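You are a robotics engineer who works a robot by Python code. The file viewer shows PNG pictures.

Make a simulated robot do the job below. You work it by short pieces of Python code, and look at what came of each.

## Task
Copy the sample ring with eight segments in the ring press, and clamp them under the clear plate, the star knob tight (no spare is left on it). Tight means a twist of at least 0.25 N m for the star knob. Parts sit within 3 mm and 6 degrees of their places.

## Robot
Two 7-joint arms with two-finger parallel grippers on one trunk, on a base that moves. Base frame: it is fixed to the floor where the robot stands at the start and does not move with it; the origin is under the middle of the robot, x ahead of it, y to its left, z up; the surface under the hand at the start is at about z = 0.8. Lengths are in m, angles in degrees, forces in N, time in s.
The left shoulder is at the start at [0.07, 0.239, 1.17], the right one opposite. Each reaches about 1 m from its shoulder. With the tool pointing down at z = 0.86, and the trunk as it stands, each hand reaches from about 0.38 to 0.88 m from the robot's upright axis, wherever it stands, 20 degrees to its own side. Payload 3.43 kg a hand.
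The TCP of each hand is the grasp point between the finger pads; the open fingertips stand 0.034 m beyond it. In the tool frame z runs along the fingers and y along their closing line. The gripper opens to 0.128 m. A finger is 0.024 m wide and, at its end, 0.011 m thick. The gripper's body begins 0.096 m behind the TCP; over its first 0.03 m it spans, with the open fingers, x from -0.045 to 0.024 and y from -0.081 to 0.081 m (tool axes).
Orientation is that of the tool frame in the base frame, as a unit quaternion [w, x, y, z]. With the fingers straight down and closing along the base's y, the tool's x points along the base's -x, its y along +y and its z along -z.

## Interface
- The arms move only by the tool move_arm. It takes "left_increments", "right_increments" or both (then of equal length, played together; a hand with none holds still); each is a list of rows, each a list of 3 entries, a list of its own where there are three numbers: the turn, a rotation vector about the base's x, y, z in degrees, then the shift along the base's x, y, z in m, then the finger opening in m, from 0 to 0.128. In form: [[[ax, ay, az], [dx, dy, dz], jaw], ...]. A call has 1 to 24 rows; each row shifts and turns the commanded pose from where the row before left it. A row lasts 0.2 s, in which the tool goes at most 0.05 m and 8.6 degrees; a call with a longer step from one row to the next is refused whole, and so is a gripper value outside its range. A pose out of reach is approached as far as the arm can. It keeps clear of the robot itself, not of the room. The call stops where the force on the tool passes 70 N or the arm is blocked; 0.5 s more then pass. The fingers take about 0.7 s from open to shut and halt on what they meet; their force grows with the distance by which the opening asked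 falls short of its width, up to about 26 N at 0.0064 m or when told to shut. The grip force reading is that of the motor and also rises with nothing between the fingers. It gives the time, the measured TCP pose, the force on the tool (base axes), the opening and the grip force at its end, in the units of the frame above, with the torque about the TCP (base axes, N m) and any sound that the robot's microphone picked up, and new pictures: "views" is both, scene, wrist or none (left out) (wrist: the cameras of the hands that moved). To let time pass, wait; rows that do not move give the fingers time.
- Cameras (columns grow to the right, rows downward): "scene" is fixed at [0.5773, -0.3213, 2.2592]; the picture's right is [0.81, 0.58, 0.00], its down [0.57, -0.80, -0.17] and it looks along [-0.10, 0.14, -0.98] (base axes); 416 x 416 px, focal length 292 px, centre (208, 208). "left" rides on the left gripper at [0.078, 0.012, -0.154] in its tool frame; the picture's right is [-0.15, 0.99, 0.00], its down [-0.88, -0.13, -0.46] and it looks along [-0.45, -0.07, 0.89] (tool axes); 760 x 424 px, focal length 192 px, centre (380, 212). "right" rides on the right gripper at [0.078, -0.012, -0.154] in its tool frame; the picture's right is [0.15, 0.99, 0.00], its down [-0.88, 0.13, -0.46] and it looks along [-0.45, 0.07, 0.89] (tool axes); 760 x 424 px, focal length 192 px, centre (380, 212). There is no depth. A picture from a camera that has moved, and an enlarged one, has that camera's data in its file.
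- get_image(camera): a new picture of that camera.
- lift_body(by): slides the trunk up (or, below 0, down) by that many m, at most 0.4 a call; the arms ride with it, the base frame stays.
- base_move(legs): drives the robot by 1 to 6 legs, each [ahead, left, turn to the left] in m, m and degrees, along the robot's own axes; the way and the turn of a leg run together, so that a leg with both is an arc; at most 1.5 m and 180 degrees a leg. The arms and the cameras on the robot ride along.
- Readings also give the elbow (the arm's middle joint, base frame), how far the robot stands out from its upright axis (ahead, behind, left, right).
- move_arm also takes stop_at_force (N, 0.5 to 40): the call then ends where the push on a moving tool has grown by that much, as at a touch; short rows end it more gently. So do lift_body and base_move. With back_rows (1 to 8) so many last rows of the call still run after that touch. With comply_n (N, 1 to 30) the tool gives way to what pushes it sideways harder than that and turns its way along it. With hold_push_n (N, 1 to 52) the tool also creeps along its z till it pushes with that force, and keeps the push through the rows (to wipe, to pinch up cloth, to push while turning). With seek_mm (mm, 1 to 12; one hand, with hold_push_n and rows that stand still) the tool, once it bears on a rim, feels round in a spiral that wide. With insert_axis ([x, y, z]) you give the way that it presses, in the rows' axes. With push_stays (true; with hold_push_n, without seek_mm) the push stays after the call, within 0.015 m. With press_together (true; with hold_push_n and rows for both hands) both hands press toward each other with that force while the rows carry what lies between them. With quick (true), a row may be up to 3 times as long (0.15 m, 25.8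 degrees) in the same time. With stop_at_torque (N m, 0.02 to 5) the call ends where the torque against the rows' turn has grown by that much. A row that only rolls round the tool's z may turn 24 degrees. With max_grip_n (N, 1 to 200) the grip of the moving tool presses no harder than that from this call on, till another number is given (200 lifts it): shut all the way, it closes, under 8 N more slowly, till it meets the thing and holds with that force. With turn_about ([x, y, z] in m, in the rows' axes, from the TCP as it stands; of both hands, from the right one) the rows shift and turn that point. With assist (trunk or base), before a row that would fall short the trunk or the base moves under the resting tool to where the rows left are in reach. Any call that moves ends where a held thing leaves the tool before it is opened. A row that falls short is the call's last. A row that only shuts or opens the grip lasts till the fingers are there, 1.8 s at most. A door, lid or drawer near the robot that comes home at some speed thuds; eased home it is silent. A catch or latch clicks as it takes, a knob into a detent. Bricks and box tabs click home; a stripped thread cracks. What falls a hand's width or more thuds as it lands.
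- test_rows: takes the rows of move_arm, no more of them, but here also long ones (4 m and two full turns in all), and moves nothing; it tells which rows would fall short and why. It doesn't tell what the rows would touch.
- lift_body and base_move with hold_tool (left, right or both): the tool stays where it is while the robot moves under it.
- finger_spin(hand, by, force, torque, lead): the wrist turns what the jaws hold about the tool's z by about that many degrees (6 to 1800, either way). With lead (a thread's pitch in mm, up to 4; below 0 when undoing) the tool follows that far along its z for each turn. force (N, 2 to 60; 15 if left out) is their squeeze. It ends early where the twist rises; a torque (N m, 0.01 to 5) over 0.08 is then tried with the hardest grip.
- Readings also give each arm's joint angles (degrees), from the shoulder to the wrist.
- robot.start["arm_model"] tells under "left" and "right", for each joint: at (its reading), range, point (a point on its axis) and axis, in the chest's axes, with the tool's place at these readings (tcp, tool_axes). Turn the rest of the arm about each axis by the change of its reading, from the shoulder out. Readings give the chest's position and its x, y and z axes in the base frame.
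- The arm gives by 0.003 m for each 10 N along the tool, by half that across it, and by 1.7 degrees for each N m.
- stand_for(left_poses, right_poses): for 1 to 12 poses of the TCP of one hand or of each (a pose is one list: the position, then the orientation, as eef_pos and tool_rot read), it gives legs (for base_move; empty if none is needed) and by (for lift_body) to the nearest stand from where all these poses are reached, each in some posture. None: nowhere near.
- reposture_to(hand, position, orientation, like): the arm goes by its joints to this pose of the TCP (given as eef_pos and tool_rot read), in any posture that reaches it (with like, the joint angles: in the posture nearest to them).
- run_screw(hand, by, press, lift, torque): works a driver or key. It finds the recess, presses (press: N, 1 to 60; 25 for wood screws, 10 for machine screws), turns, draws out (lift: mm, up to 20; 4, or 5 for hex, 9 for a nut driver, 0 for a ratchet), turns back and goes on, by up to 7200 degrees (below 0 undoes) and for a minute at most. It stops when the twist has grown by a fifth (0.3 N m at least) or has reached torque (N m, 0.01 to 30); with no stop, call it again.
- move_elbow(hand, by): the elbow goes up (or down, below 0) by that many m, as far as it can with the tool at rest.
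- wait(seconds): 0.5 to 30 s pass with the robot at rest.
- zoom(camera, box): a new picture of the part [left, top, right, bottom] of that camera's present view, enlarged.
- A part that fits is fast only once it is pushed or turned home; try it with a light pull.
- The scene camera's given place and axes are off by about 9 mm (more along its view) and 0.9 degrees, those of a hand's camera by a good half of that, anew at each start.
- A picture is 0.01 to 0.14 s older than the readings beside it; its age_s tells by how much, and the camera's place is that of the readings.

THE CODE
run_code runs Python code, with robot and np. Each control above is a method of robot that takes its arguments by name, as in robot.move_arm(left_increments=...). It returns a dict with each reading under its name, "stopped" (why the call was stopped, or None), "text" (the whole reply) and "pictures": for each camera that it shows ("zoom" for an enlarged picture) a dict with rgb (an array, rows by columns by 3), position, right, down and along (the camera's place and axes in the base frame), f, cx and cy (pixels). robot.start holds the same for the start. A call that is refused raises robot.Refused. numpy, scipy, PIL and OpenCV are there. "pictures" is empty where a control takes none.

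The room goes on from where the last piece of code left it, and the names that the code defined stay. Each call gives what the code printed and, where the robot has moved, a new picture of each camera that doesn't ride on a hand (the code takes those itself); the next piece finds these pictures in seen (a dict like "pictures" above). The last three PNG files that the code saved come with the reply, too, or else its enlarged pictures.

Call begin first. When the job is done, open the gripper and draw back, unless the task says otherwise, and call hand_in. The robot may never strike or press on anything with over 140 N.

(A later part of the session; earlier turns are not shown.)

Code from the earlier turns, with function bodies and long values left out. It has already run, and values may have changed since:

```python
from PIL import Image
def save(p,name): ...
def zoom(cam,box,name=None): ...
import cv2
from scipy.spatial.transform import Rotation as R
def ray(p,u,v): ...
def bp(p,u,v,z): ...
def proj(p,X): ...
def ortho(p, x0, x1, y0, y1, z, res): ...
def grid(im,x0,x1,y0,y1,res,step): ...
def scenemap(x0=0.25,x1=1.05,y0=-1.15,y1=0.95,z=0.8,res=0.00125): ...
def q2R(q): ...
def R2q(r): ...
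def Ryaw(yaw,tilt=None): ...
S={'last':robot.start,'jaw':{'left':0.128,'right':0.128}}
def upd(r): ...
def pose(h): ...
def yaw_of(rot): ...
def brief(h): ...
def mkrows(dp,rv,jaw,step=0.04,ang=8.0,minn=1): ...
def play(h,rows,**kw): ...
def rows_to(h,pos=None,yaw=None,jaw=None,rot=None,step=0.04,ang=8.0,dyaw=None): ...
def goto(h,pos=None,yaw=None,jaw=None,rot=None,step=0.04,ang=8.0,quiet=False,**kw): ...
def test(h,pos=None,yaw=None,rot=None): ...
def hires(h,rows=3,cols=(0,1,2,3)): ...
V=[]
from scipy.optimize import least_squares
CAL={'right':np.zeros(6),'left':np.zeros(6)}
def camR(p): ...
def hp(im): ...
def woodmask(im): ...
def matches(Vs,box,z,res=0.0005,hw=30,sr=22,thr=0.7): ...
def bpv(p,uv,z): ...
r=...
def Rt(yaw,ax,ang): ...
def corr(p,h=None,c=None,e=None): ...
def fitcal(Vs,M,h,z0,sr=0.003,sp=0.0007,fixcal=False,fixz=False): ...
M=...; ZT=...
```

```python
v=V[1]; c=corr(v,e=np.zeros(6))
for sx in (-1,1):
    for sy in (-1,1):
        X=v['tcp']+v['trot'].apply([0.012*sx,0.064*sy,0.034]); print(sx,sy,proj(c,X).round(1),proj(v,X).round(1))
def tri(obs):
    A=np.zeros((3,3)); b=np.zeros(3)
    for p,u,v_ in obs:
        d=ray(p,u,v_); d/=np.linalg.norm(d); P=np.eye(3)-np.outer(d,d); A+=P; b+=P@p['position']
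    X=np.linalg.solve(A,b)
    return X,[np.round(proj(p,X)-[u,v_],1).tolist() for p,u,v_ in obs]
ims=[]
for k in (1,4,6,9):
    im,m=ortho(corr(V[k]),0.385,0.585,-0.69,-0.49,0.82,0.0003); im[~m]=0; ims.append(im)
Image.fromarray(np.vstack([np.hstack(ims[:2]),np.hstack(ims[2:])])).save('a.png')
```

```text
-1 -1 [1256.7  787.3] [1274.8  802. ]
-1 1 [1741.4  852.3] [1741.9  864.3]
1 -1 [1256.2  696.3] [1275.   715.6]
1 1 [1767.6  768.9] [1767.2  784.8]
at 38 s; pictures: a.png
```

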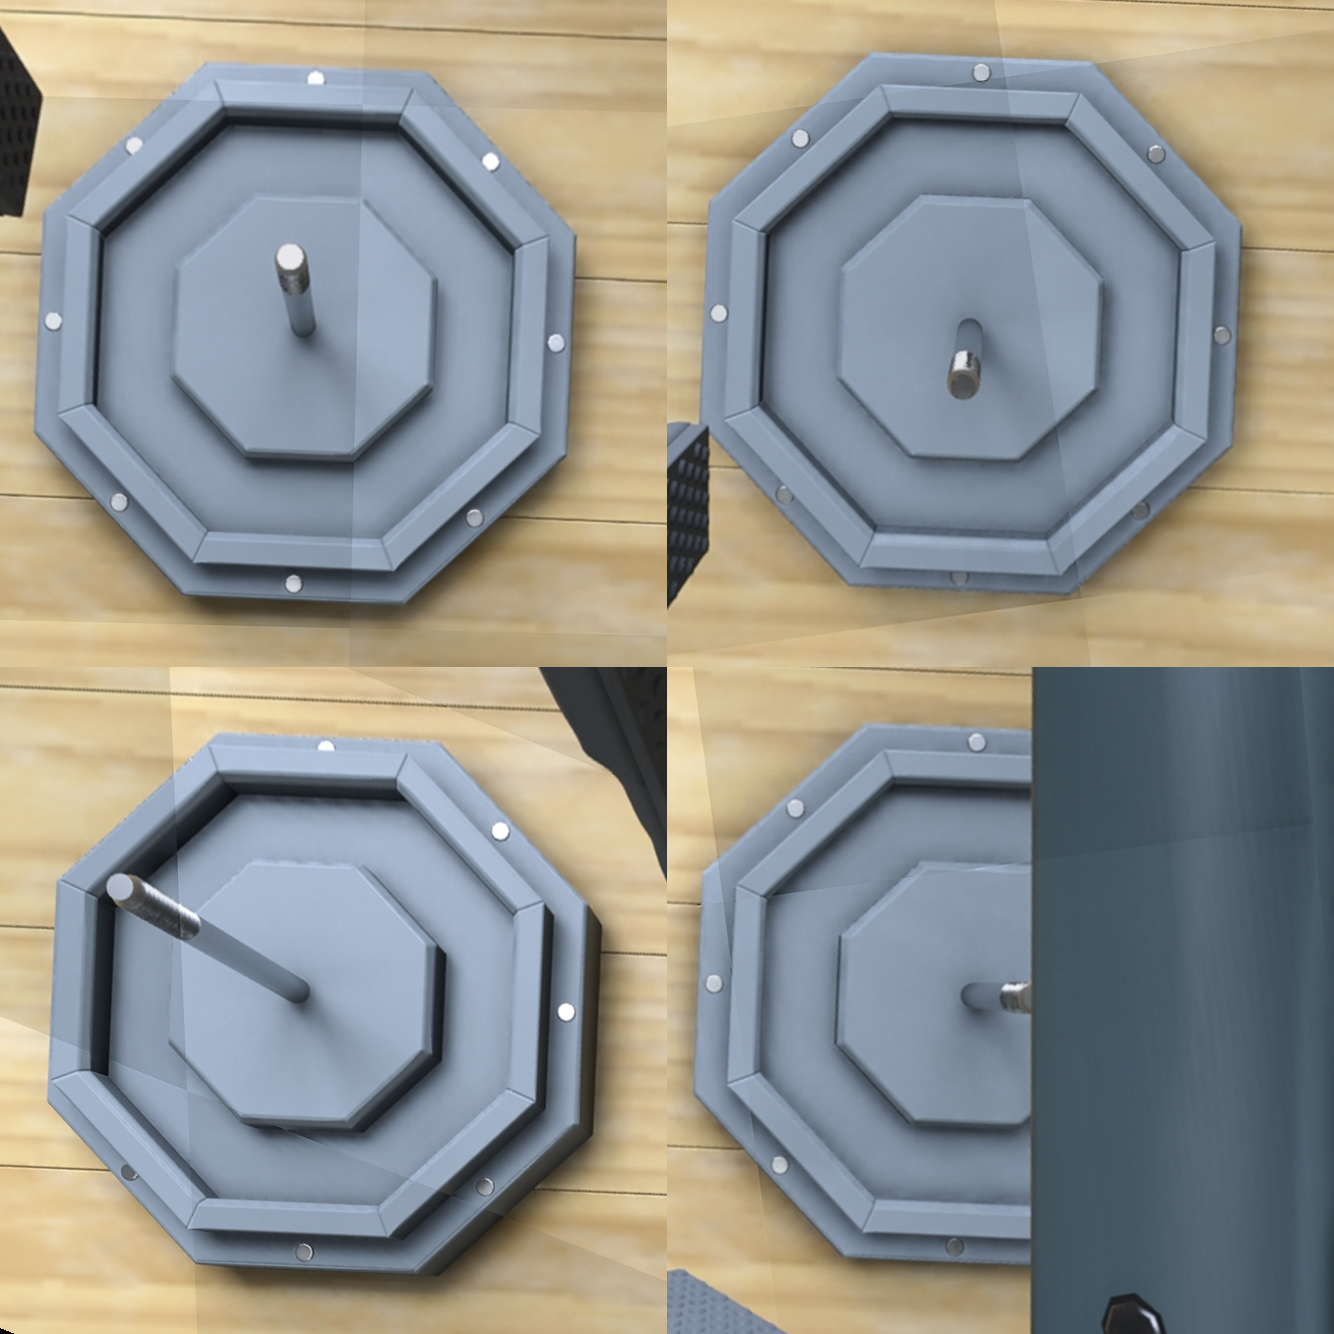

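```python
def ob(k,c,r,ox=0,oy=0,x1=0.585,y1=-0.49,z=0.82,res=0.0003):
    p=corr(V[k]); return (p,*proj(p,[x1-(r-oy)*res,y1-(c-ox)*res,z]))
def t4(a=None,b=None,c=None,d=None):
    o=[]
    if a: o.append(ob(1,*a))
    if b: o.append(ob(4,*b,667,0))
    if c: o.append(ob(6,*c,0,667))
    if d: o.append(ob(9,*d,667,667))
    X,e=tri(o); return X.round(4),e
B=[t4((316,78),(981,72),None,(977,742)),t4((490,161),(1156,154),(500,831)),t4((556,343),(1222,335),(566,1012)),t4((475,518),(1141,510),(485,1187)),t4((293,583),(960,577),(304,1252),(955,1246)),t4((119,502),(784,494),None,(780,1165)),t4((53,321),(719,313),None,(713,984)),t4((134,145),(800,138),None,(796,808))]
for b in B: print('bolt',b)
BB=np.array([b[0] for b in B]); print(BB.mean(0)); 
print([round((np.degrees(np.arctan2(b[1]-BB[:,1].mean(),b[0]-BB[:,0].mean()))+22.5)%45-22.5,2) for b in BB])
print('rod top',t4((290,257),(963,385),(121,887)))
print('wall outer top',t4((549,236),(1216,242),(545,902)),t4((394,571),(1053,576),(387,1237)),t4((59,413),(725,417),(52,1080),(728,1083)))
print('wall inner top',t4((517,248),(1183,253),(516,911)),t4((383,540),(1045,543),(380,1208)),t4((90,403),(757,408),(86,1071),(757,1074)))
print('wall inner bottom',t4((231,124),None,(236,794)),t4((401,130),None,(401,799)),t4((104,237),None,(115,907)))
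print('core top',t4((432,279),(1099,282),(431,947)),t4((352,453),(1018,459),(346,1118)),t4((176,375),(841,378),(171,1041),(842,1042)))
print('core bottom',t4((355,462),None,(362,1131)),t4((437,281),(1104,283),(445,953)))
print('base corner top',t4((575,236),(1241,227),(587,905)),t4((406,603),(1073,594),(419,1271)))
```

```text
bolt (array([ 0.5636, -0.5843,  0.8159]), [[0.8, -0.4], [0.5, -0.0], [0.3, 0.5]])
bolt (array([ 0.5387, -0.6377,  0.8151]), [[0.0, -0.4], [0.5, -0.4], [0.4, -0.1]])
bolt (array([ 0.4834, -0.6578,  0.8149]), [[0.1, -0.1], [0.4, -0.2], [0.2, -0.2]])
bolt (array([ 0.4299, -0.6331,  0.8149]), [[0.2, -0.3], [0.2, -0.1], [0.1, 0.1]])
bolt (array([ 0.41  , -0.5777,  0.8152]), [[-0.3, -0.6], [0.0, -0.8], [0.9, -0.3], [-0.4, 0.2]])
bolt (array([ 0.4348, -0.5243,  0.8151]), [[0.7, -0.1], [0.6, 0.2], [0.2, -0.0]])
bolt (array([ 0.49  , -0.5041,  0.8147]), [[0.5, -0.5], [-0.0, -0.1], [0.3, 0.5]])
bolt (array([ 0.5435, -0.5291,  0.8157]), [[0.2, -0.1], [0.3, 0.1], [0.1, 0.0]])
[ 0.4867375 -0.5810125  0.8151875]
[np.float64(-2.45), np.float64(-2.49), np.float64(-2.49), np.float64(-2.5), np.float64(-2.47), np.float64(-2.52), np.float64(-2.43), np.float64(-2.56)]
rod top (array([ 0.4867, -0.581 ,  0.8805]), [[0.3, 0.3], [0.5, -0.1], [0.2, -0.6]])
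wall outer top (array([ 0.513 , -0.6543,  0.8226]), [[-0.3, -0.4], [0.6, -0.7], [0.8, -0.6]]) (array([ 0.4136, -0.607 ,  0.8221]), [[3.2, -0.4], [3.3, -0.3], [1.1, -1.4]]) (array([ 0.4605, -0.5082,  0.8225]), [[0.7, -0.3], [0.3, 0.5], [-0.8, 0.9], [0.2, 0.0]])
wall inner top (array([ 0.51  , -0.645 ,  0.8219]), [[-0.4, 0.3], [1.8, -1.6], [1.8, -2.9]]) (array([ 0.4227, -0.6042,  0.8207]), [[1.9, -1.0], [2.1, -0.3], [0.8, -0.1]]) (array([ 0.4633, -0.5173,  0.8217]), [[0.6, -1.3], [-0.3, -0.5], [0.4, -0.1], [0.5, 1.0]])
wall inner bottom (array([ 0.5487, -0.559 ,  0.8176]), [[0.1, -0.6], [0.1, 0.7]]) (array([ 0.5458, -0.6102,  0.8199]), [[0.1, -0.6], [0.1, 0.8]]) (array([ 0.5157, -0.5199,  0.8149]), [[0.1, -0.2], [-0.0, 0.3]])
core top (array([ 0.5007, -0.6196,  0.8209]), [[-0.2, -0.7], [0.3, -0.5], [0.6, 0.2]]) (array([ 0.4487, -0.5955,  0.8231]), [[0.2, 0.1], [0.8, -0.5], [0.9, -1.2]]) (array([ 0.4723, -0.5426,  0.8214]), [[1.3, 0.2], [0.5, -0.7], [-0.4, -0.0], [-0.8, 0.6]])
core bottom (array([ 0.4468, -0.5965,  0.8165]), [[0.0, -0.4], [-0.0, 0.5]]) (array([ 0.5005, -0.6216,  0.8178]), [[-0.9, -2.3], [1.0, -2.0], [2.5, -0.1]])
base corner top (array([ 0.5164, -0.6639,  0.8141]), [[-0.1, -0.0], [0.6, -0.5], [0.5, -0.7]]) (array([ 0.4041, -0.6123,  0.8141]), [[-0.5, -0.0], [0.1, -0.4], [0.7, -1.0]])
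at 38 s; pictures: none, as the robot has not moved
```

```python
PC=np.array([0.4867,-0.5810]); PA=-2.5
ims=[]
for k in (1,4,5,6):
    im,m=ortho(corr(V[k]),0.35,0.53,-0.93,-0.79,0.825,0.0003); im[~m]=0; ims.append(im)
print(ims[0].shape)
Image.fromarray(np.vstack([np.hstack(ims[:2]),np.hstack(ims[2:])])).save('a.png')
ims=[]
for k in (8,9,10,11):
    im,m=ortho(corr(V[k]),0.58,0.76,-0.51,-0.33,0.825,0.0003); im[~m]=0; ims.append(im)
Image.fromarray(np.vstack([np.hstack(ims[:2]),np.hstack(ims[2:])])).save('b.png')
```

```text
(601, 467, 3)
at 38 s; pictures: a.png, b.png
```

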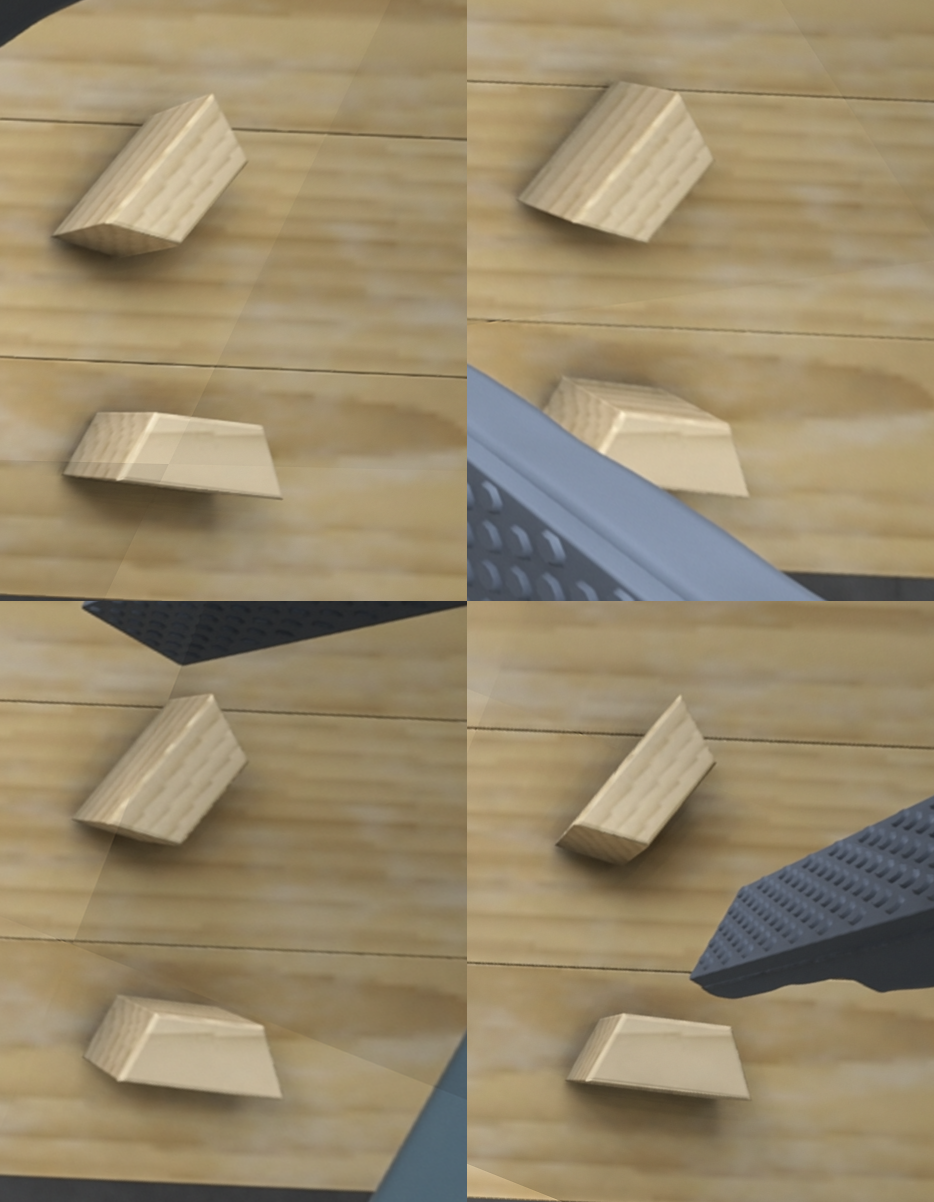

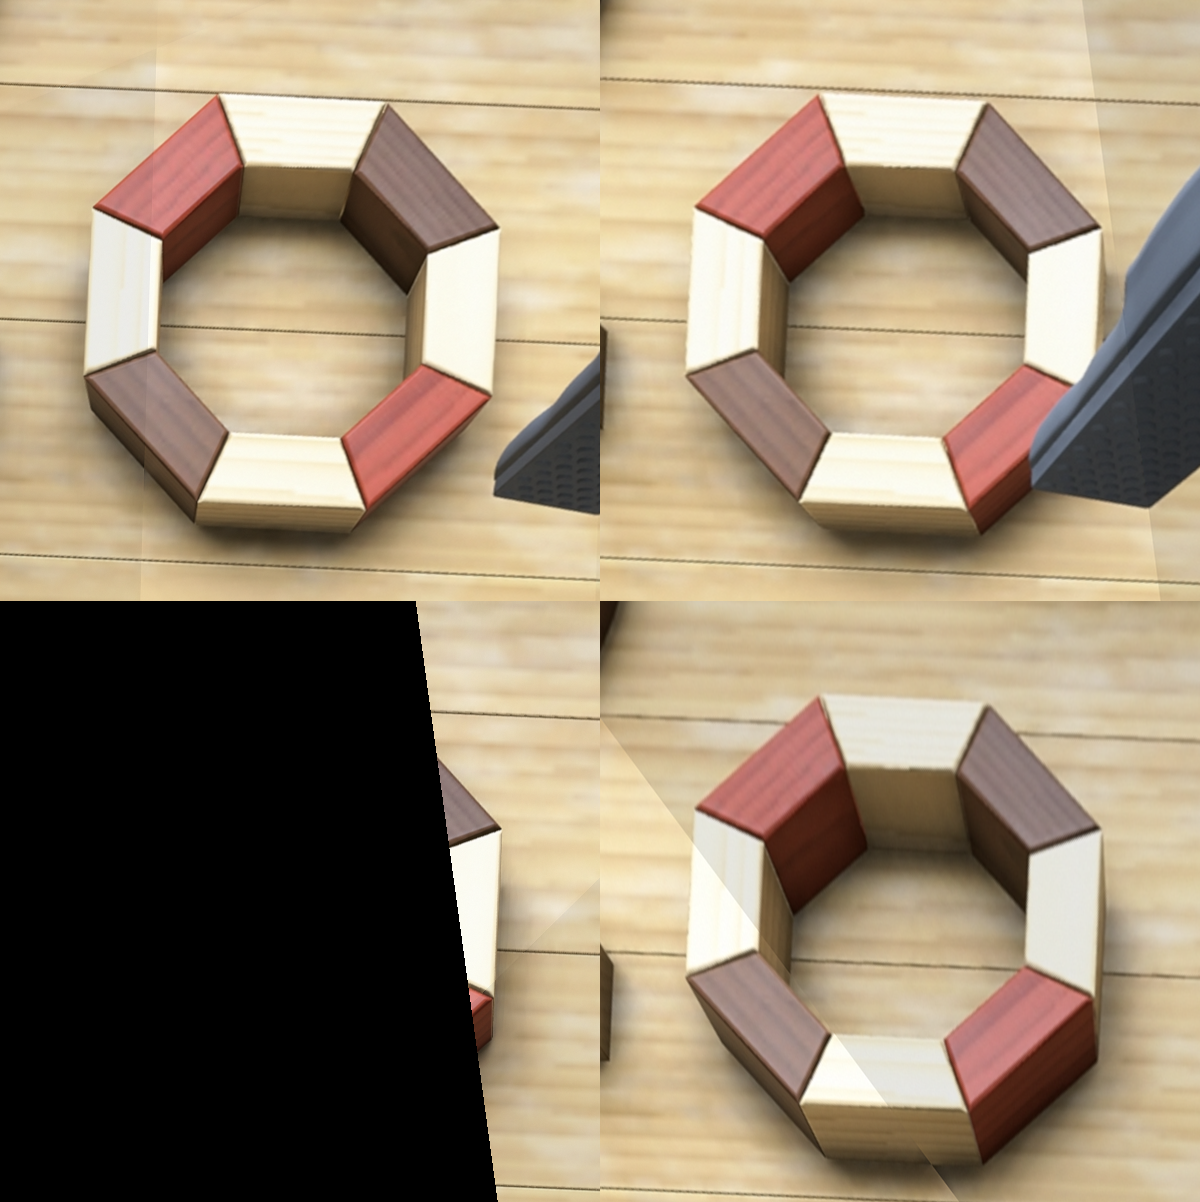

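```python
test('left',[0.45,0.15,1.09],0)
goto('left',[0.47,0.15,1.09],0); upd(robot.wait(seconds=0.5))
VL=[hires('left')]
test('left',[0.47,0.58,1.09],0)
goto('left',[0.47,0.58,1.09],20); upd(robot.wait(seconds=0.5))
VL.append(hires('left'))
Image.fromarray(VL[0]['rgb'][:1100,500:2500]).save('a.png')
Image.fromarray(VL[1]['rgb'][:1100,500:2500]).save('b.png')
```

```text
every row is in reach
left t=40.3 pos [0.4687 0.1497 1.0885] yaw 0.0 z-axis [ 0.     0.002 -1.   ] F [0.0, 0.3, 0.0] M [-0.02, -0.02, -0.01] w 0.1277 gf 0.1 J [104.1, 38.3, -80.2, 122.2, -70.6, 99.5, -93.5] stopped: None
every row is in reach
left t=44.3 pos [0.4699 0.5802 1.0928] yaw 19.9 z-axis [ 0.002  0.002 -1.   ] F [-0.1, 0.9, -0.3] M [-0.03, 0.0, 0.02] w 0.1277 gf 0.0 J [99.1, 81.3, -75.9, 100.4, -84.3, 112.1, -139.8] stopped: None
at 45 s; pictures: scene, a.png, b.png
```

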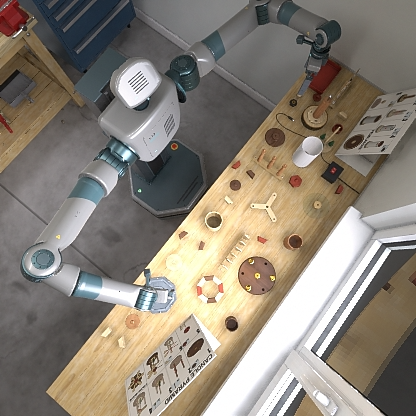

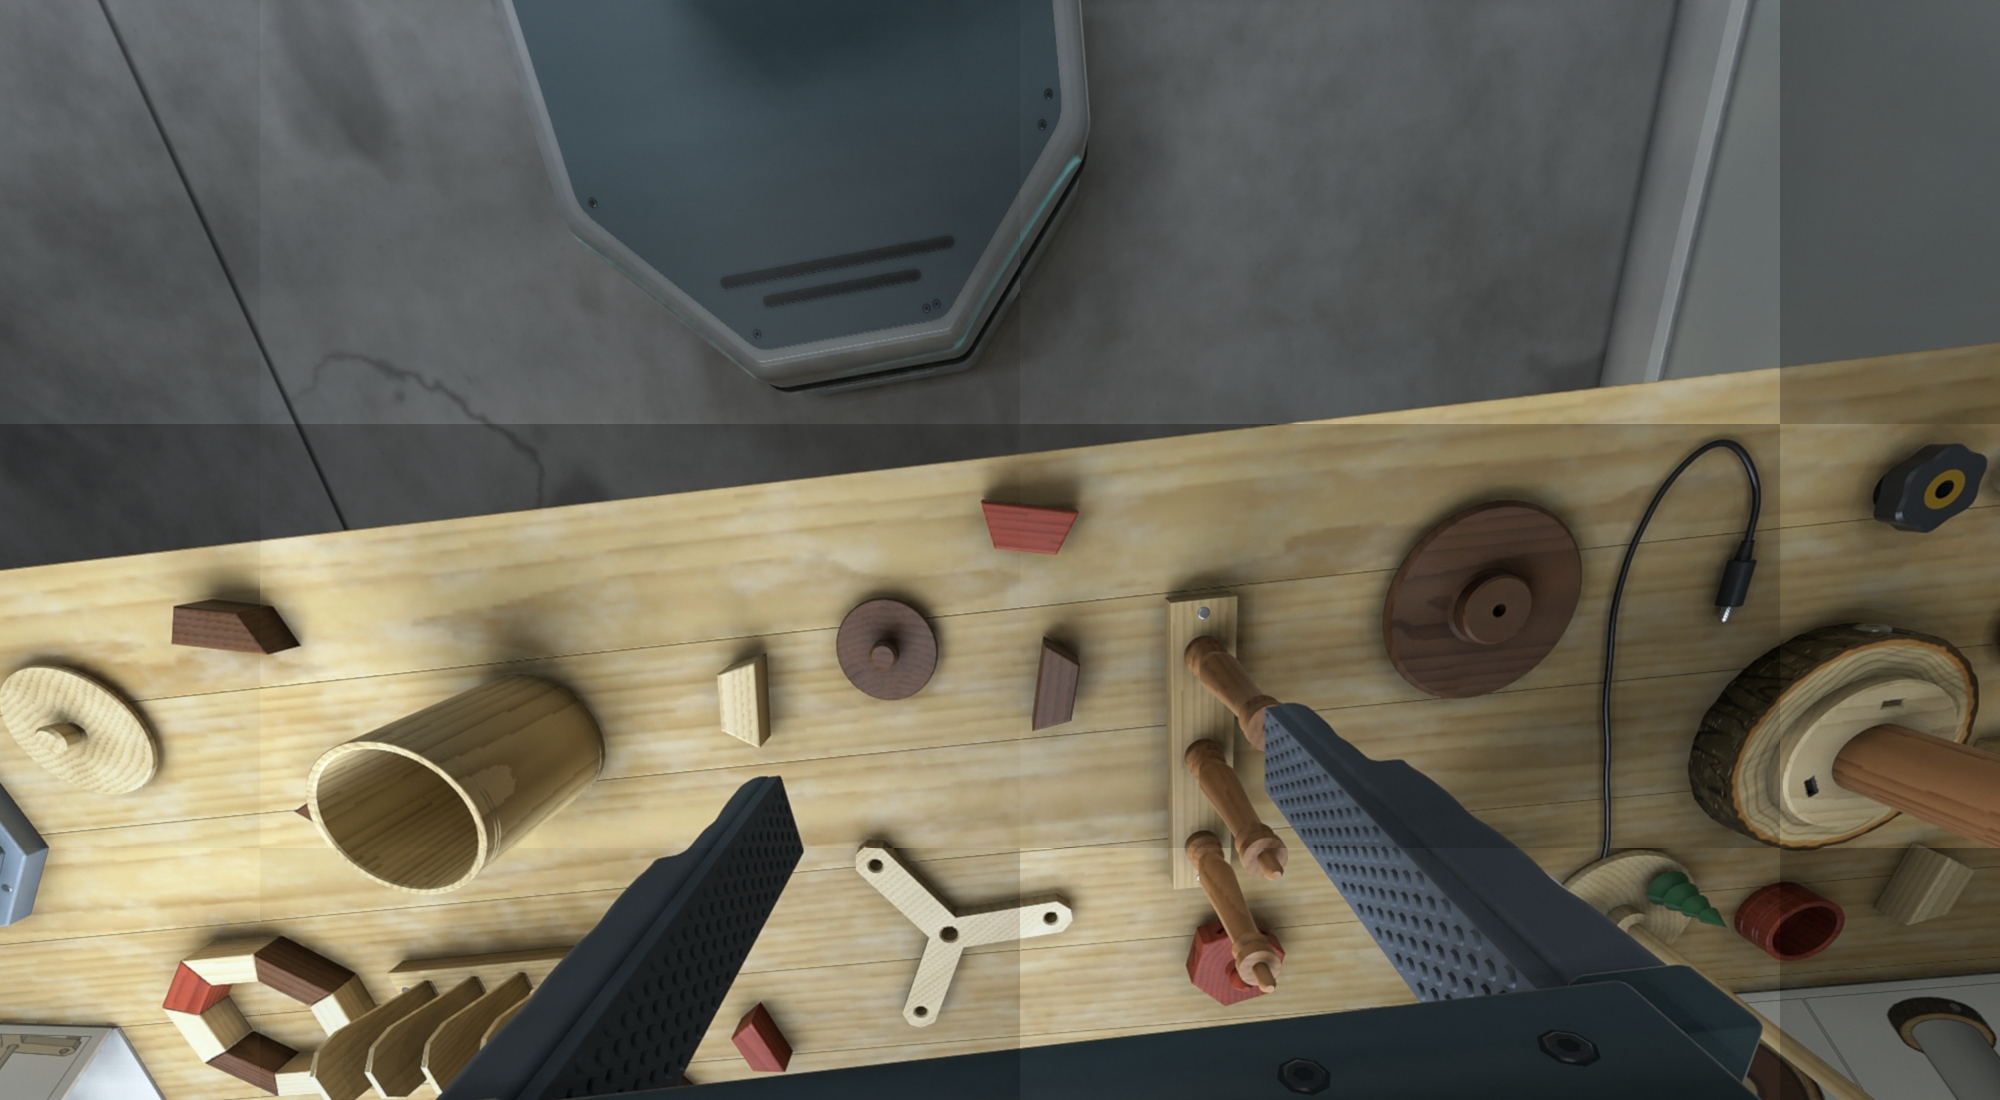

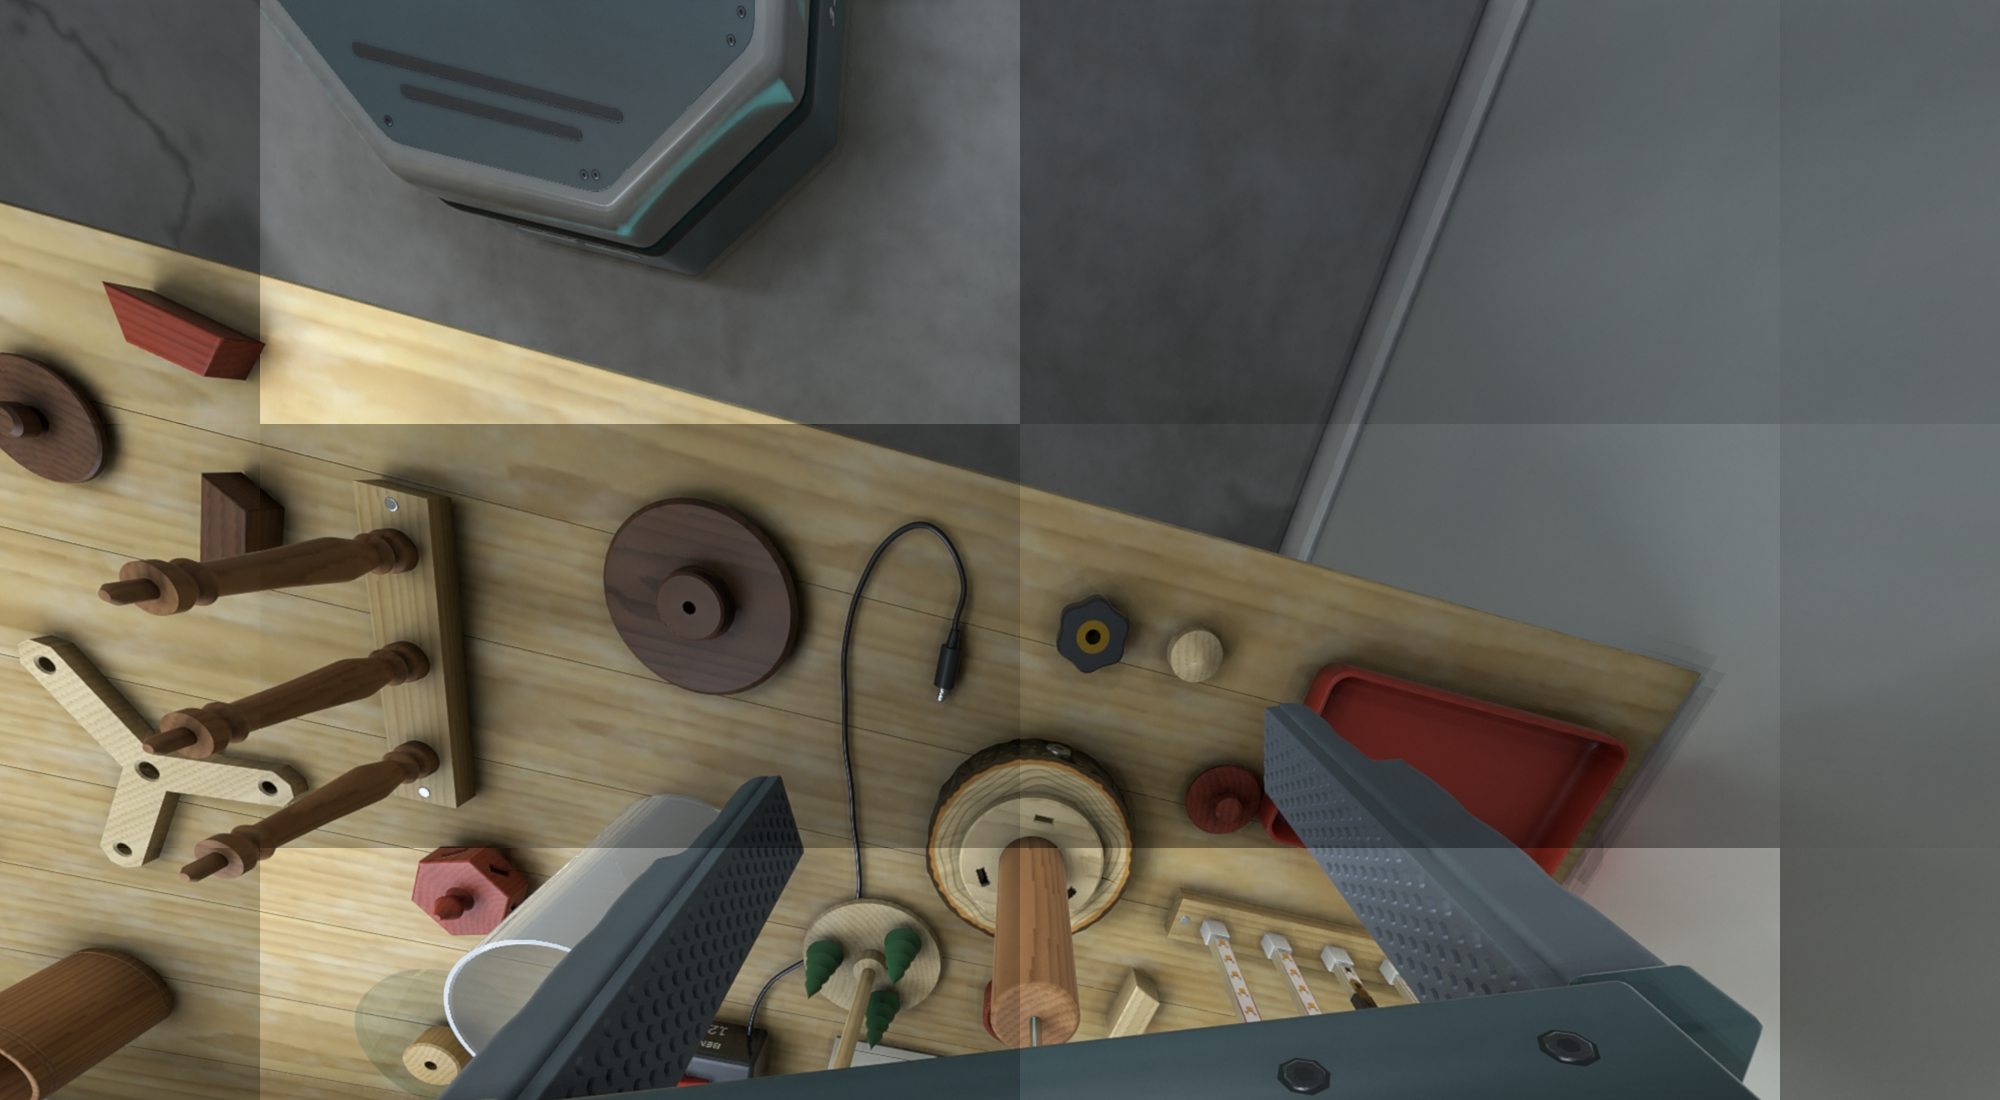

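```python
print(S['last']['text'])
m=scenemap(0.3,1.05,-0.4,1.05,0.8,0.001)
Image.fromarray(grid(m,0.3,1.05,-0.4,1.05,0.001,0.1)).save('map.png')
```

```text
time: 44.8
left_eef_pos: [0.4699, 0.5801, 1.0927]
left_tool_rot: [0.001, -0.172, 0.985, 0.0]
left_ft_force: [0.6, 0.5, -0.6]
left_mean force: [-0.05, -0.42, 0.2]
left_moment: [0.02, 0.02, -0.01]
left_grip_width: 0.1277
left_grip_force: 0.0
left_joint angles: [99.1, 81.3, -75.9, 100.4, -84.2, 112.1, -139.8]
left_elbow: [0.162, 0.656, 1.197]
right_eef_pos: [0.4788, -0.5478, 0.9708]
right_tool_rot: [0.001, 0.498, 0.867, -0.003]
right_ft_force: [0.4, -0.8, 0.2]
right_mean force: [0.44, -0.08, 0.17]
right_moment: [-0.01, -0.03, 0.02]
right_grip_width: 0.128
right_grip_force: 0.1
right_joint angles: [-22.4, 119.9, 1.2, 107.5, -68.1, 61.0, -102.1]
right_elbow: [0.1838, -0.6108, 1.3615]
trunk travel left (down, up): [-0.656, 0.284]
robot x, y, heading: [-0.0012, -0.0001, 0.0]
stands out: [0.556, 0.299, 0.726, 0.692]
chest position: [0.002, 0.0003, 1.1751]
chest axes: [[1.0, 0.0, -0.0027], [0.0, 1.0, -0.0002], [0.0027, 0.0002, 1.0]]
at 45 s; pictures: map.png
```

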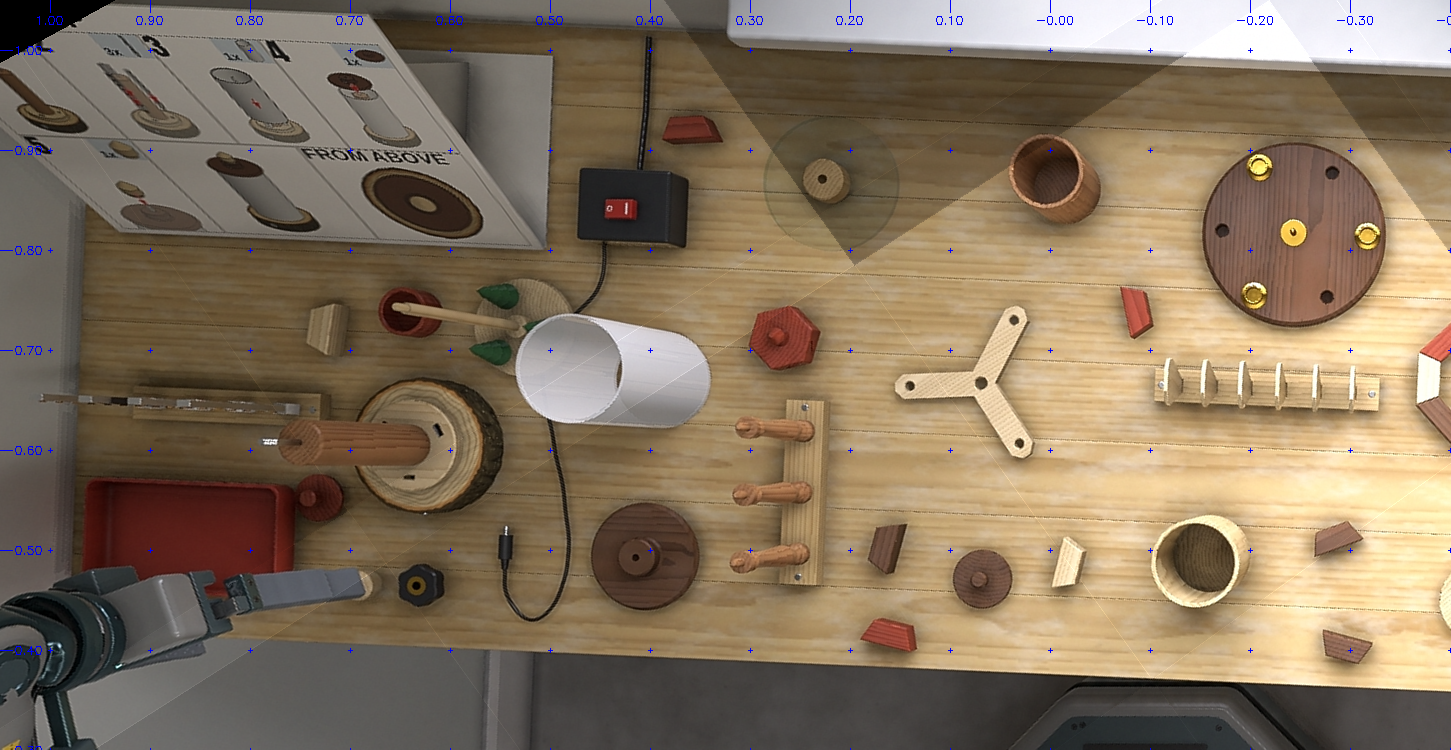

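```python
from scipy.optimize import minimize
from scipy.ndimage import map_coordinates
SW,SH=0.021,0.025; T22=np.tan(np.radians(22.5)); RM=0.0505
def seg_local(ch=0.0):
    ro,ri=RM+SW/2,RM-SW/2
    return np.array([[SW/2,ro*T22],[-SW/2,ri*T22],[-SW/2,-ri*T22],[SW/2,-ro*T22]])*(1-ch)  # ccw
def prism_edges(P2,Rm,t,z0,z1,cam,bottom=True):
    n=len(P2); top=np.c_[P2,np.full(n,z1)]@Rm.T+t; bot=np.c_[P2,np.full(n,z0)]@Rm.T+t
    vis=[]
    for i in range(n):
        e=P2[(i+1)%n]-P2[i]; nn=Rm@np.array([e[1],-e[0],0]); vis.append(nn@(cam-top[i])>0)
    E=[]
    for i in range(n):
        E.append((top[i],top[(i+1)%n]))
        if bottom and vis[i]: E.append((bot[i],bot[(i+1)%n]))
        if bottom and (vis[i] or vis[i-1]): E.append((top[i],bot[i]))
    return E
def Rz(a): return R.from_euler('z',a,degrees=True).as_matrix()
def seg_edges(x,cam,zb=None,bottom=True):
    zb=ZT if zb is None else zb
    return prism_edges(seg_local(0.01),Rz(x[2]),np.array([x[0],x[1],zb]),0,SH-0.0003,cam,bottom)
def grads(p,sig,roi):
    u0,v0,u1,v1=roi
    g=np.log(p['rgb'][v0:v1,u0:u1].astype(np.float32)+12); g=cv2.GaussianBlur(g,(0,0),sig)
    return cv2.Sobel(g,cv2.CV_32F,1,0,ksize=3)*sig,cv2.Sobel(g,cv2.CV_32F,0,1,ksize=3)*sig
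def escore(p,G,roi,E,ns=14,mask=None):
    A=proj(p,np.array([e[0] for e in E])); B=proj(p,np.array([e[1] for e in E]))
    d=B-A; L=np.linalg.norm(d,axis=1)+1e-9; nrm=np.stack([-d[:,1],d[:,0]],1)/L[:,None]
    s=np.linspace(0.1,0.9,ns); P=A[:,None]+d[:,None]*s[None,:,None]
    mx=(P[...,0]-0.5-roi[0]); my=(P[...,1]-0.5-roi[1])
    gn=np.stack([map_coordinates(G[0][...,c],[my,mx],order=1)*nrm[:,0,None]+map_coordinates(G[1][...,c],[my,mx],order=1)*nrm[:,1,None] for c in range(3)],-1)
    val=np.sqrt(np.linalg.norm(gn,axis=-1)+0.02)
    if mask is not None: val=val*(1-map_coordinates(mask,[P[...,1],P[...,0]],order=0))
    return (val.mean(1)*L).sum()/L.sum()
def roi_of(p,E,pad=90):
    P=proj(p,np.array(E).reshape(-1,3)); H,W=p['rgb'].shape[:2]
    return [int(max(0,P[:,0].min()-pad)),int(max(0,P[:,1].min()-pad)),int(min(W,P[:,0].max()+pad)),int(min(H,P[:,1].max()+pad))]
def efit(ps,fn,x0,sc,rng=None,sigs=(3,1.5),ns=14):
    x=np.array(x0,float); sc=np.array(sc,float)
    rois=[roi_of(p,fn(x,p['position'])) for p in ps]
    for si,sig in enumerate(sigs):
        Gs=[grads(p,sig,r) for p,r in zip(ps,rois)]
        f=lambda y:-np.mean([escore(p,G,r,fn(y,p['position']),ns,p.get('mask')) for p,G,r in zip(ps,Gs,rois)])
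        starts=[x]
        if si==0 and rng is not None:
            rs=np.random.RandomState(0); C=[x+rs.uniform(-1,1,len(x))*np.array(rng) for _ in range(900)]+[x]
            sv=[f(c) for c in C]; starts=[C[i] for i in np.argsort(sv)[:6]]
        best=None
        for s0 in starts:
            o=minimize(lambda y:f(s0+y*sc),np.zeros(len(x)),method='Nelder-Mead',options=dict(initial_simplex=np.vstack([np.zeros(len(x)),np.eye(len(x))*sig/3]),xatol=0.02,fatol=1e-4))
            if best is None or o.fun<best[0]: best=(o.fun,s0+o.x*sc)
        x=best[1]
    return x,-best[0]
def overlay(p,E,pad=50,size=450,col=(0,255,0)):
    r=roi_of(p,E,pad); im=p['rgb'][r[1]:r[3],r[0]:r[2]].astype(np.uint8); s=size/max(im.shape[:2])
    im=cv2.resize(im,None,fx=s,fy=s,interpolation=cv2.INTER_CUBIC)
    for a,b in E:
        A=((proj(p,a)-r[:2])*s-0.5)*16; B=((proj(p,b)-r[:2])*s-0.5)*16
        cv2.line(im,tuple(int(q) for q in A),tuple(int(q) for q in B),col,1,cv2.LINE_AA,4)
    o=np.zeros((size,size,3),np.uint8); o[:min(size,im.shape[0]),:min(size,im.shape[1])]=im[:size,:size]; return o
def fitseg(ps,x0,rng=(0.006,0.006,15),zb=None):
    x,s=efit(ps,lambda y,c:seg_edges(y,c,zb),x0,[0.001,0.001,2],rng)
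    print('seg',np.round(x,4),'score %.3f'%s); return x,[overlay(p,seg_edges(x,p['position'],zb)) for p in ps]
SEG={}
ps=[corr(V[k]) for k in (1,5,6)]
SEG['L1']=None
SEG['L1'],o1=fitseg(ps,[0.477,-0.845,52])
SEG['L2'],o2=fitseg(ps,[0.392,-0.85,174])
Image.fromarray(np.vstack([np.hstack(o1),np.hstack(o2)])).save('a.png')
```

```text
seg [ 0.4763 -0.8458 50.9794] score 1.117
seg [  0.3941  -0.8506 173.7071] score 1.242
at 45 s; pictures: a.png
```

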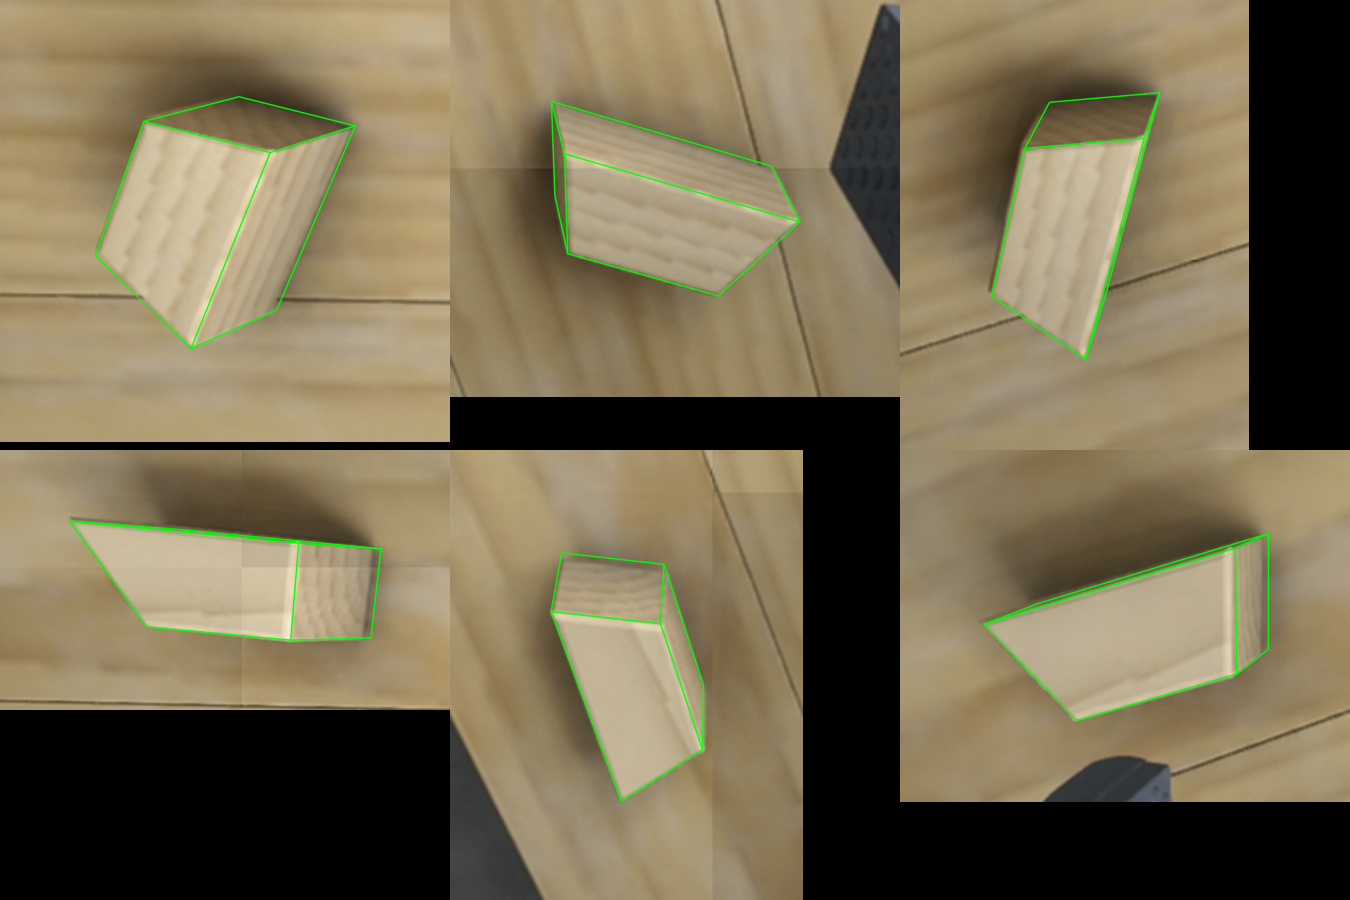

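```python
def look(h,X,mag=4,off=(0,0)):
    p0=robot.get_image(camera=h)['pictures'][h]; p0=dict(p0); p0['hand']=h
    tp,tr=pose(h); p0['tcp']=tp
    u,v=proj(corr(p0),X)+np.array(off); w,hh=760/mag,424/mag
    u0=float(np.clip(round(u-w/2),0,760-w)); v0=float(np.clip(round(v-hh/2),0,424-hh))
    p=dict(zoom(h,[u0,v0,u0+w,v0+hh])); p.update(hand=h,tcp=tp,trot=tr,jaw=S['last'][h+'_grip_width'])
    for k in ('position','right','down','along'): p[k]=np.array(p[k])
    p['rgb']=np.asarray(p['rgb']).astype(np.uint8)
    return p
def settle(s=0.5): return upd(robot.wait(seconds=s))
def fine(h,pos,yaw=None,rot=None,jaw=None,tol=0.0004,atol=0.3,n=4,verbose=False):
    rot=Ryaw(yaw) if rot is None else rot
    for i in range(n+1):
        p,r=pose(h); e=np.array(pos)-p; a=(rot*r.inv()).as_rotvec(degrees=True)
        if verbose: print(' err',(e*1000).round(2),a.round(2))
        if (np.abs(e).max()<tol and np.abs(a).max()<atol) or i==n: break
        j=S['jaw'][h] if jaw is None else jaw
        rr=play(h,mkrows(e,a,j,0.02,6)+[[[0,0,0],[0,0,0],j]]*2)
        if rr['stopped']: break
    return e,a
x=SEG['L1']
goto('right',[x[0],x[1],0.95],x[2]-90,jaw=0.05)
goto('right',[x[0],x[1],0.885],x[2]-90)
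fine('right',[x[0],x[1],0.885],x[2]-90,verbose=True); brief('right')
p=look('right',[x[0],x[1],0.82],3); save(p,'b.png')
x2,o=fitseg([corr(p)],x,(0.003,0.003,4)); Image.fromarray(o[0]).save('a.png')
```

```text
right t=48.9 pos [ 0.4768 -0.8464  0.9484] yaw -38.9 z-axis [-0.003  0.003 -1.   ] F [0.5, 0.2, -0.8] M [-0.03, 0.01, 0.0] w 0.0501 gf 0.0 J [-61.5, 105.9, 44.5, 47.1, -72.0, 82.4, -172.3] stopped: None
right t=49.8 pos [ 0.4734 -0.8443  0.8964] yaw -39.4 z-axis [ 0.001 -0.003 -1.   ] F [0.2, 0.1, 0.1] M [0.01, -0.01, 0.01] w 0.0501 gf 0.0 J [-67.2, 105.7, 42.4, 48.3, -68.0, 75.2, -171.9] stopped: None
 err [  2.88  -1.51 -11.4 ] [0.15 0.07 0.35]
 err [-0.02 -2.61 -8.  ] [0.15 0.07 0.35]
 err [ 0.58 -2.71 -3.9 ] [0.15 0.07 0.35]
 err [ 0.48 -1.21 -2.3 ] [0.48 0.32 0.02]
 err [ 1.38 -2.41 -1.2 ] [0.44 0.21 0.39]
right t=52.9 pos [ 0.4749 -0.8434  0.8862] yaw -39.4 z-axis [ 0.004 -0.008 -1.   ] F [-0.7, 0.1, -0.5] M [0.01, 0.02, -0.02] w 0.0501 gf 0.0 J [-67.0, 106.2, 39.2, 48.9, -65.9, 72.8, -171.8] stopped: None
seg [ 0.4808 -0.845  46.1793] score 0.410
at 53 s; pictures: scene, b.png, a.png
```

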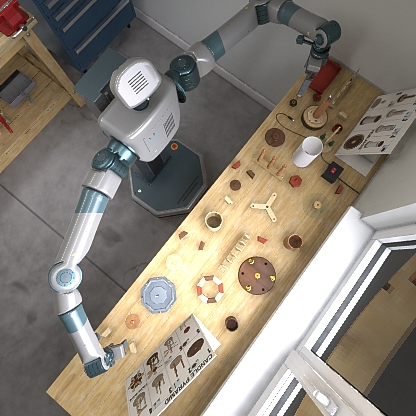

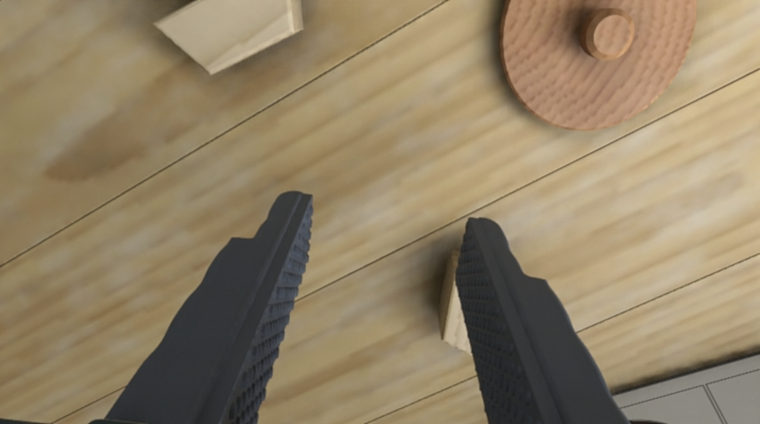

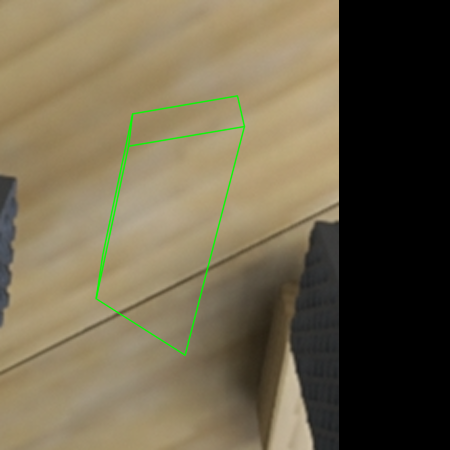

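```python
print(S['last']['text'])
print({k:v for k,v in p.items() if k!='rgb'})
v=hires('right')
ims=[]
for q in (corr(v),corr(V[6])):
    im,m=ortho(q,0.33,0.63,-0.98,-0.68,0.825,0.0005); im[~m]=0; ims.append(im)
Image.fromarray(np.hstack(ims)).save('a.png')
p2=zoom('scene',[85,290,155,360],'z3.png')
```

```text
time: 52.9
left_eef_pos: [0.4706, 0.5797, 1.0926]
left_tool_rot: [0.001, -0.172, 0.985, 0.001]
left_ft_force: [-0.4, 0.3, -0.9]
left_mean force: [0.29, 0.01, 0.09]
left_moment: [0.02, 0.01, 0.01]
left_grip_width: 0.1277
left_grip_force: 0.1
left_joint angles: [100.2, 81.3, -77.3, 100.4, -84.1, 111.8, -139.8]
left_elbow: [0.1616, 0.6571, 1.201]
right_eef_pos: [0.4749, -0.8434, 0.8862]
right_tool_rot: [0.003, 0.337, 0.941, -0.003]
right_ft_force: [-0.7, 0.1, -0.5]
right_mean force: [-0.28, 0.21, 0.26]
right_moment: [0.01, 0.02, -0.02]
right_grip_width: 0.0501
right_grip_force: 0.0
right_joint angles: [-67.0, 106.2, 39.2, 48.9, -65.9, 72.8, -171.8]
right_elbow: [0.2096, -0.6456, 1.2076]
right joints allow a turn about the tool's z of: [360.0, 0.0]
trunk travel left (down, up): [-0.656, 0.284]
robot x, y, heading: [-0.0012, -0.0001, 0.0]
stands out: [0.534, 0.299, 0.726, 0.907]
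chest position: [0.003, -0.0018, 1.177]
chest axes: [[1.0, 0.0, -0.0028], [0.0, 1.0, 0.0004], [0.0028, -0.0004, 1.0]]
{'position': array([ 0.4086, -0.801 ,  1.0386]), 'right': array([ 0.5174,  0.8557, -0.005 ]), 'down': array([ 0.7605, -0.4571,  0.4613]), 'along': array([ 0.3925, -0.2424, -0.8873]), 'f': 575.4, 'cx': 393.1, 'cy': 294.1, 'age_s': 0.016, 'hand': 'right', 'tcp': array([ 0.4749, -0.8434,  0.8862]), 'trot': Rotation.from_matrix(array([[-0.77263209,  0.63484367,  0.00362738],
                            [ 0.63480764,  0.77263209, -0.00767515],
                            [-0.00767515, -0.00362738, -0.99996397]])), 'jaw': 0.0501}
at 53 s; pictures: a.png, z3.png
```

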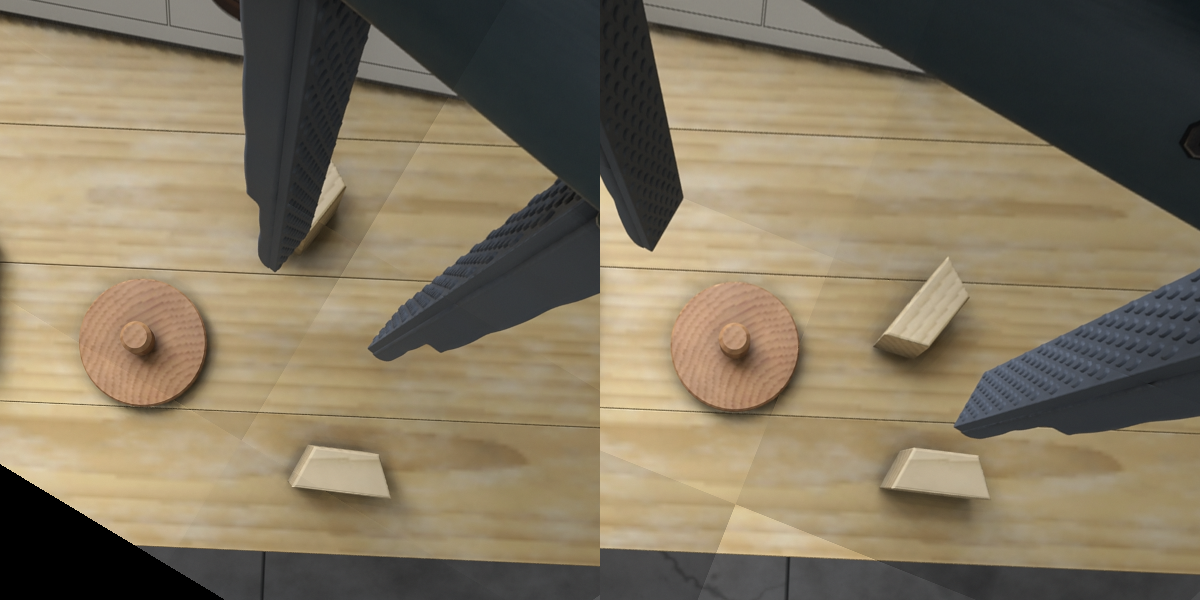

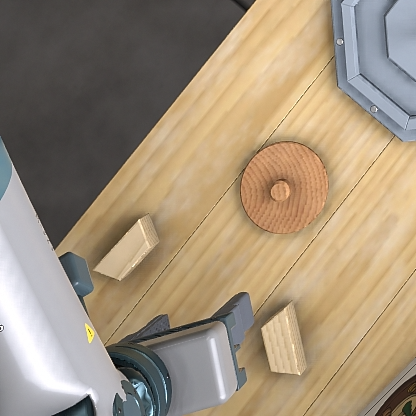

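```python
def turn_to(h,yaw,pos=None,jaw=None,direction=None,ang=12.0):
    # turn about the vertical by the way given (unwrapped), with an optional shift
    p,r=pose(h); y0=yaw_of(r); d=(yaw-y0+180)%360-180
    if direction is not None and d*direction<0 and abs(d)>3: d+=360*direction
    dp=np.zeros(3) if pos is None else np.array(pos)-p
    j=S['jaw'][h] if jaw is None else jaw
    rr=play(h,mkrows(dp,[0,0,d],j,0.04,8.0)); brief(h); return rr
goto('right',[0.475,-0.83,0.96],-45,jaw=0.10)
turn_to('right',-219,[0.50,-0.82,0.95],direction=-1)
settle()
p=look('right',[0.53,-0.835,0.82],3); save(p,'b.png')
im,m=ortho(corr(p),0.43,0.63,-0.93,-0.73,0.825,0.0004); im[~m]=0
Image.fromarray(grid(im,0.43,0.63,-0.93,-0.73,0.0004,0.02)).save('a.png')
```

```text
right t=54.2 pos [ 0.4753 -0.8317  0.9586] yaw -44.6 z-axis [-0.007  0.005 -1.   ] F [0.4, 0.0, -0.1] M [-0.02, -0.01, -0.03] w 0.1002 gf 0.1 J [-52.2, 106.2, 34.4, 51.7, -70.2, 82.0, -163.9] stopped: None
right t=59.1 pos [ 0.5005 -0.82    0.9502] yaw 140.7 z-axis [ 0.002 -0.007 -1.   ] F [-0.3, 0.6, 0.2] M [0.01, -0.01, 0.03] w 0.1002 gf 0.1 J [-50.1, 112.9, 18.2, 51.0, -56.3, 74.2, 9.0] stopped: None
at 60 s; pictures: scene, b.png, a.png
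```

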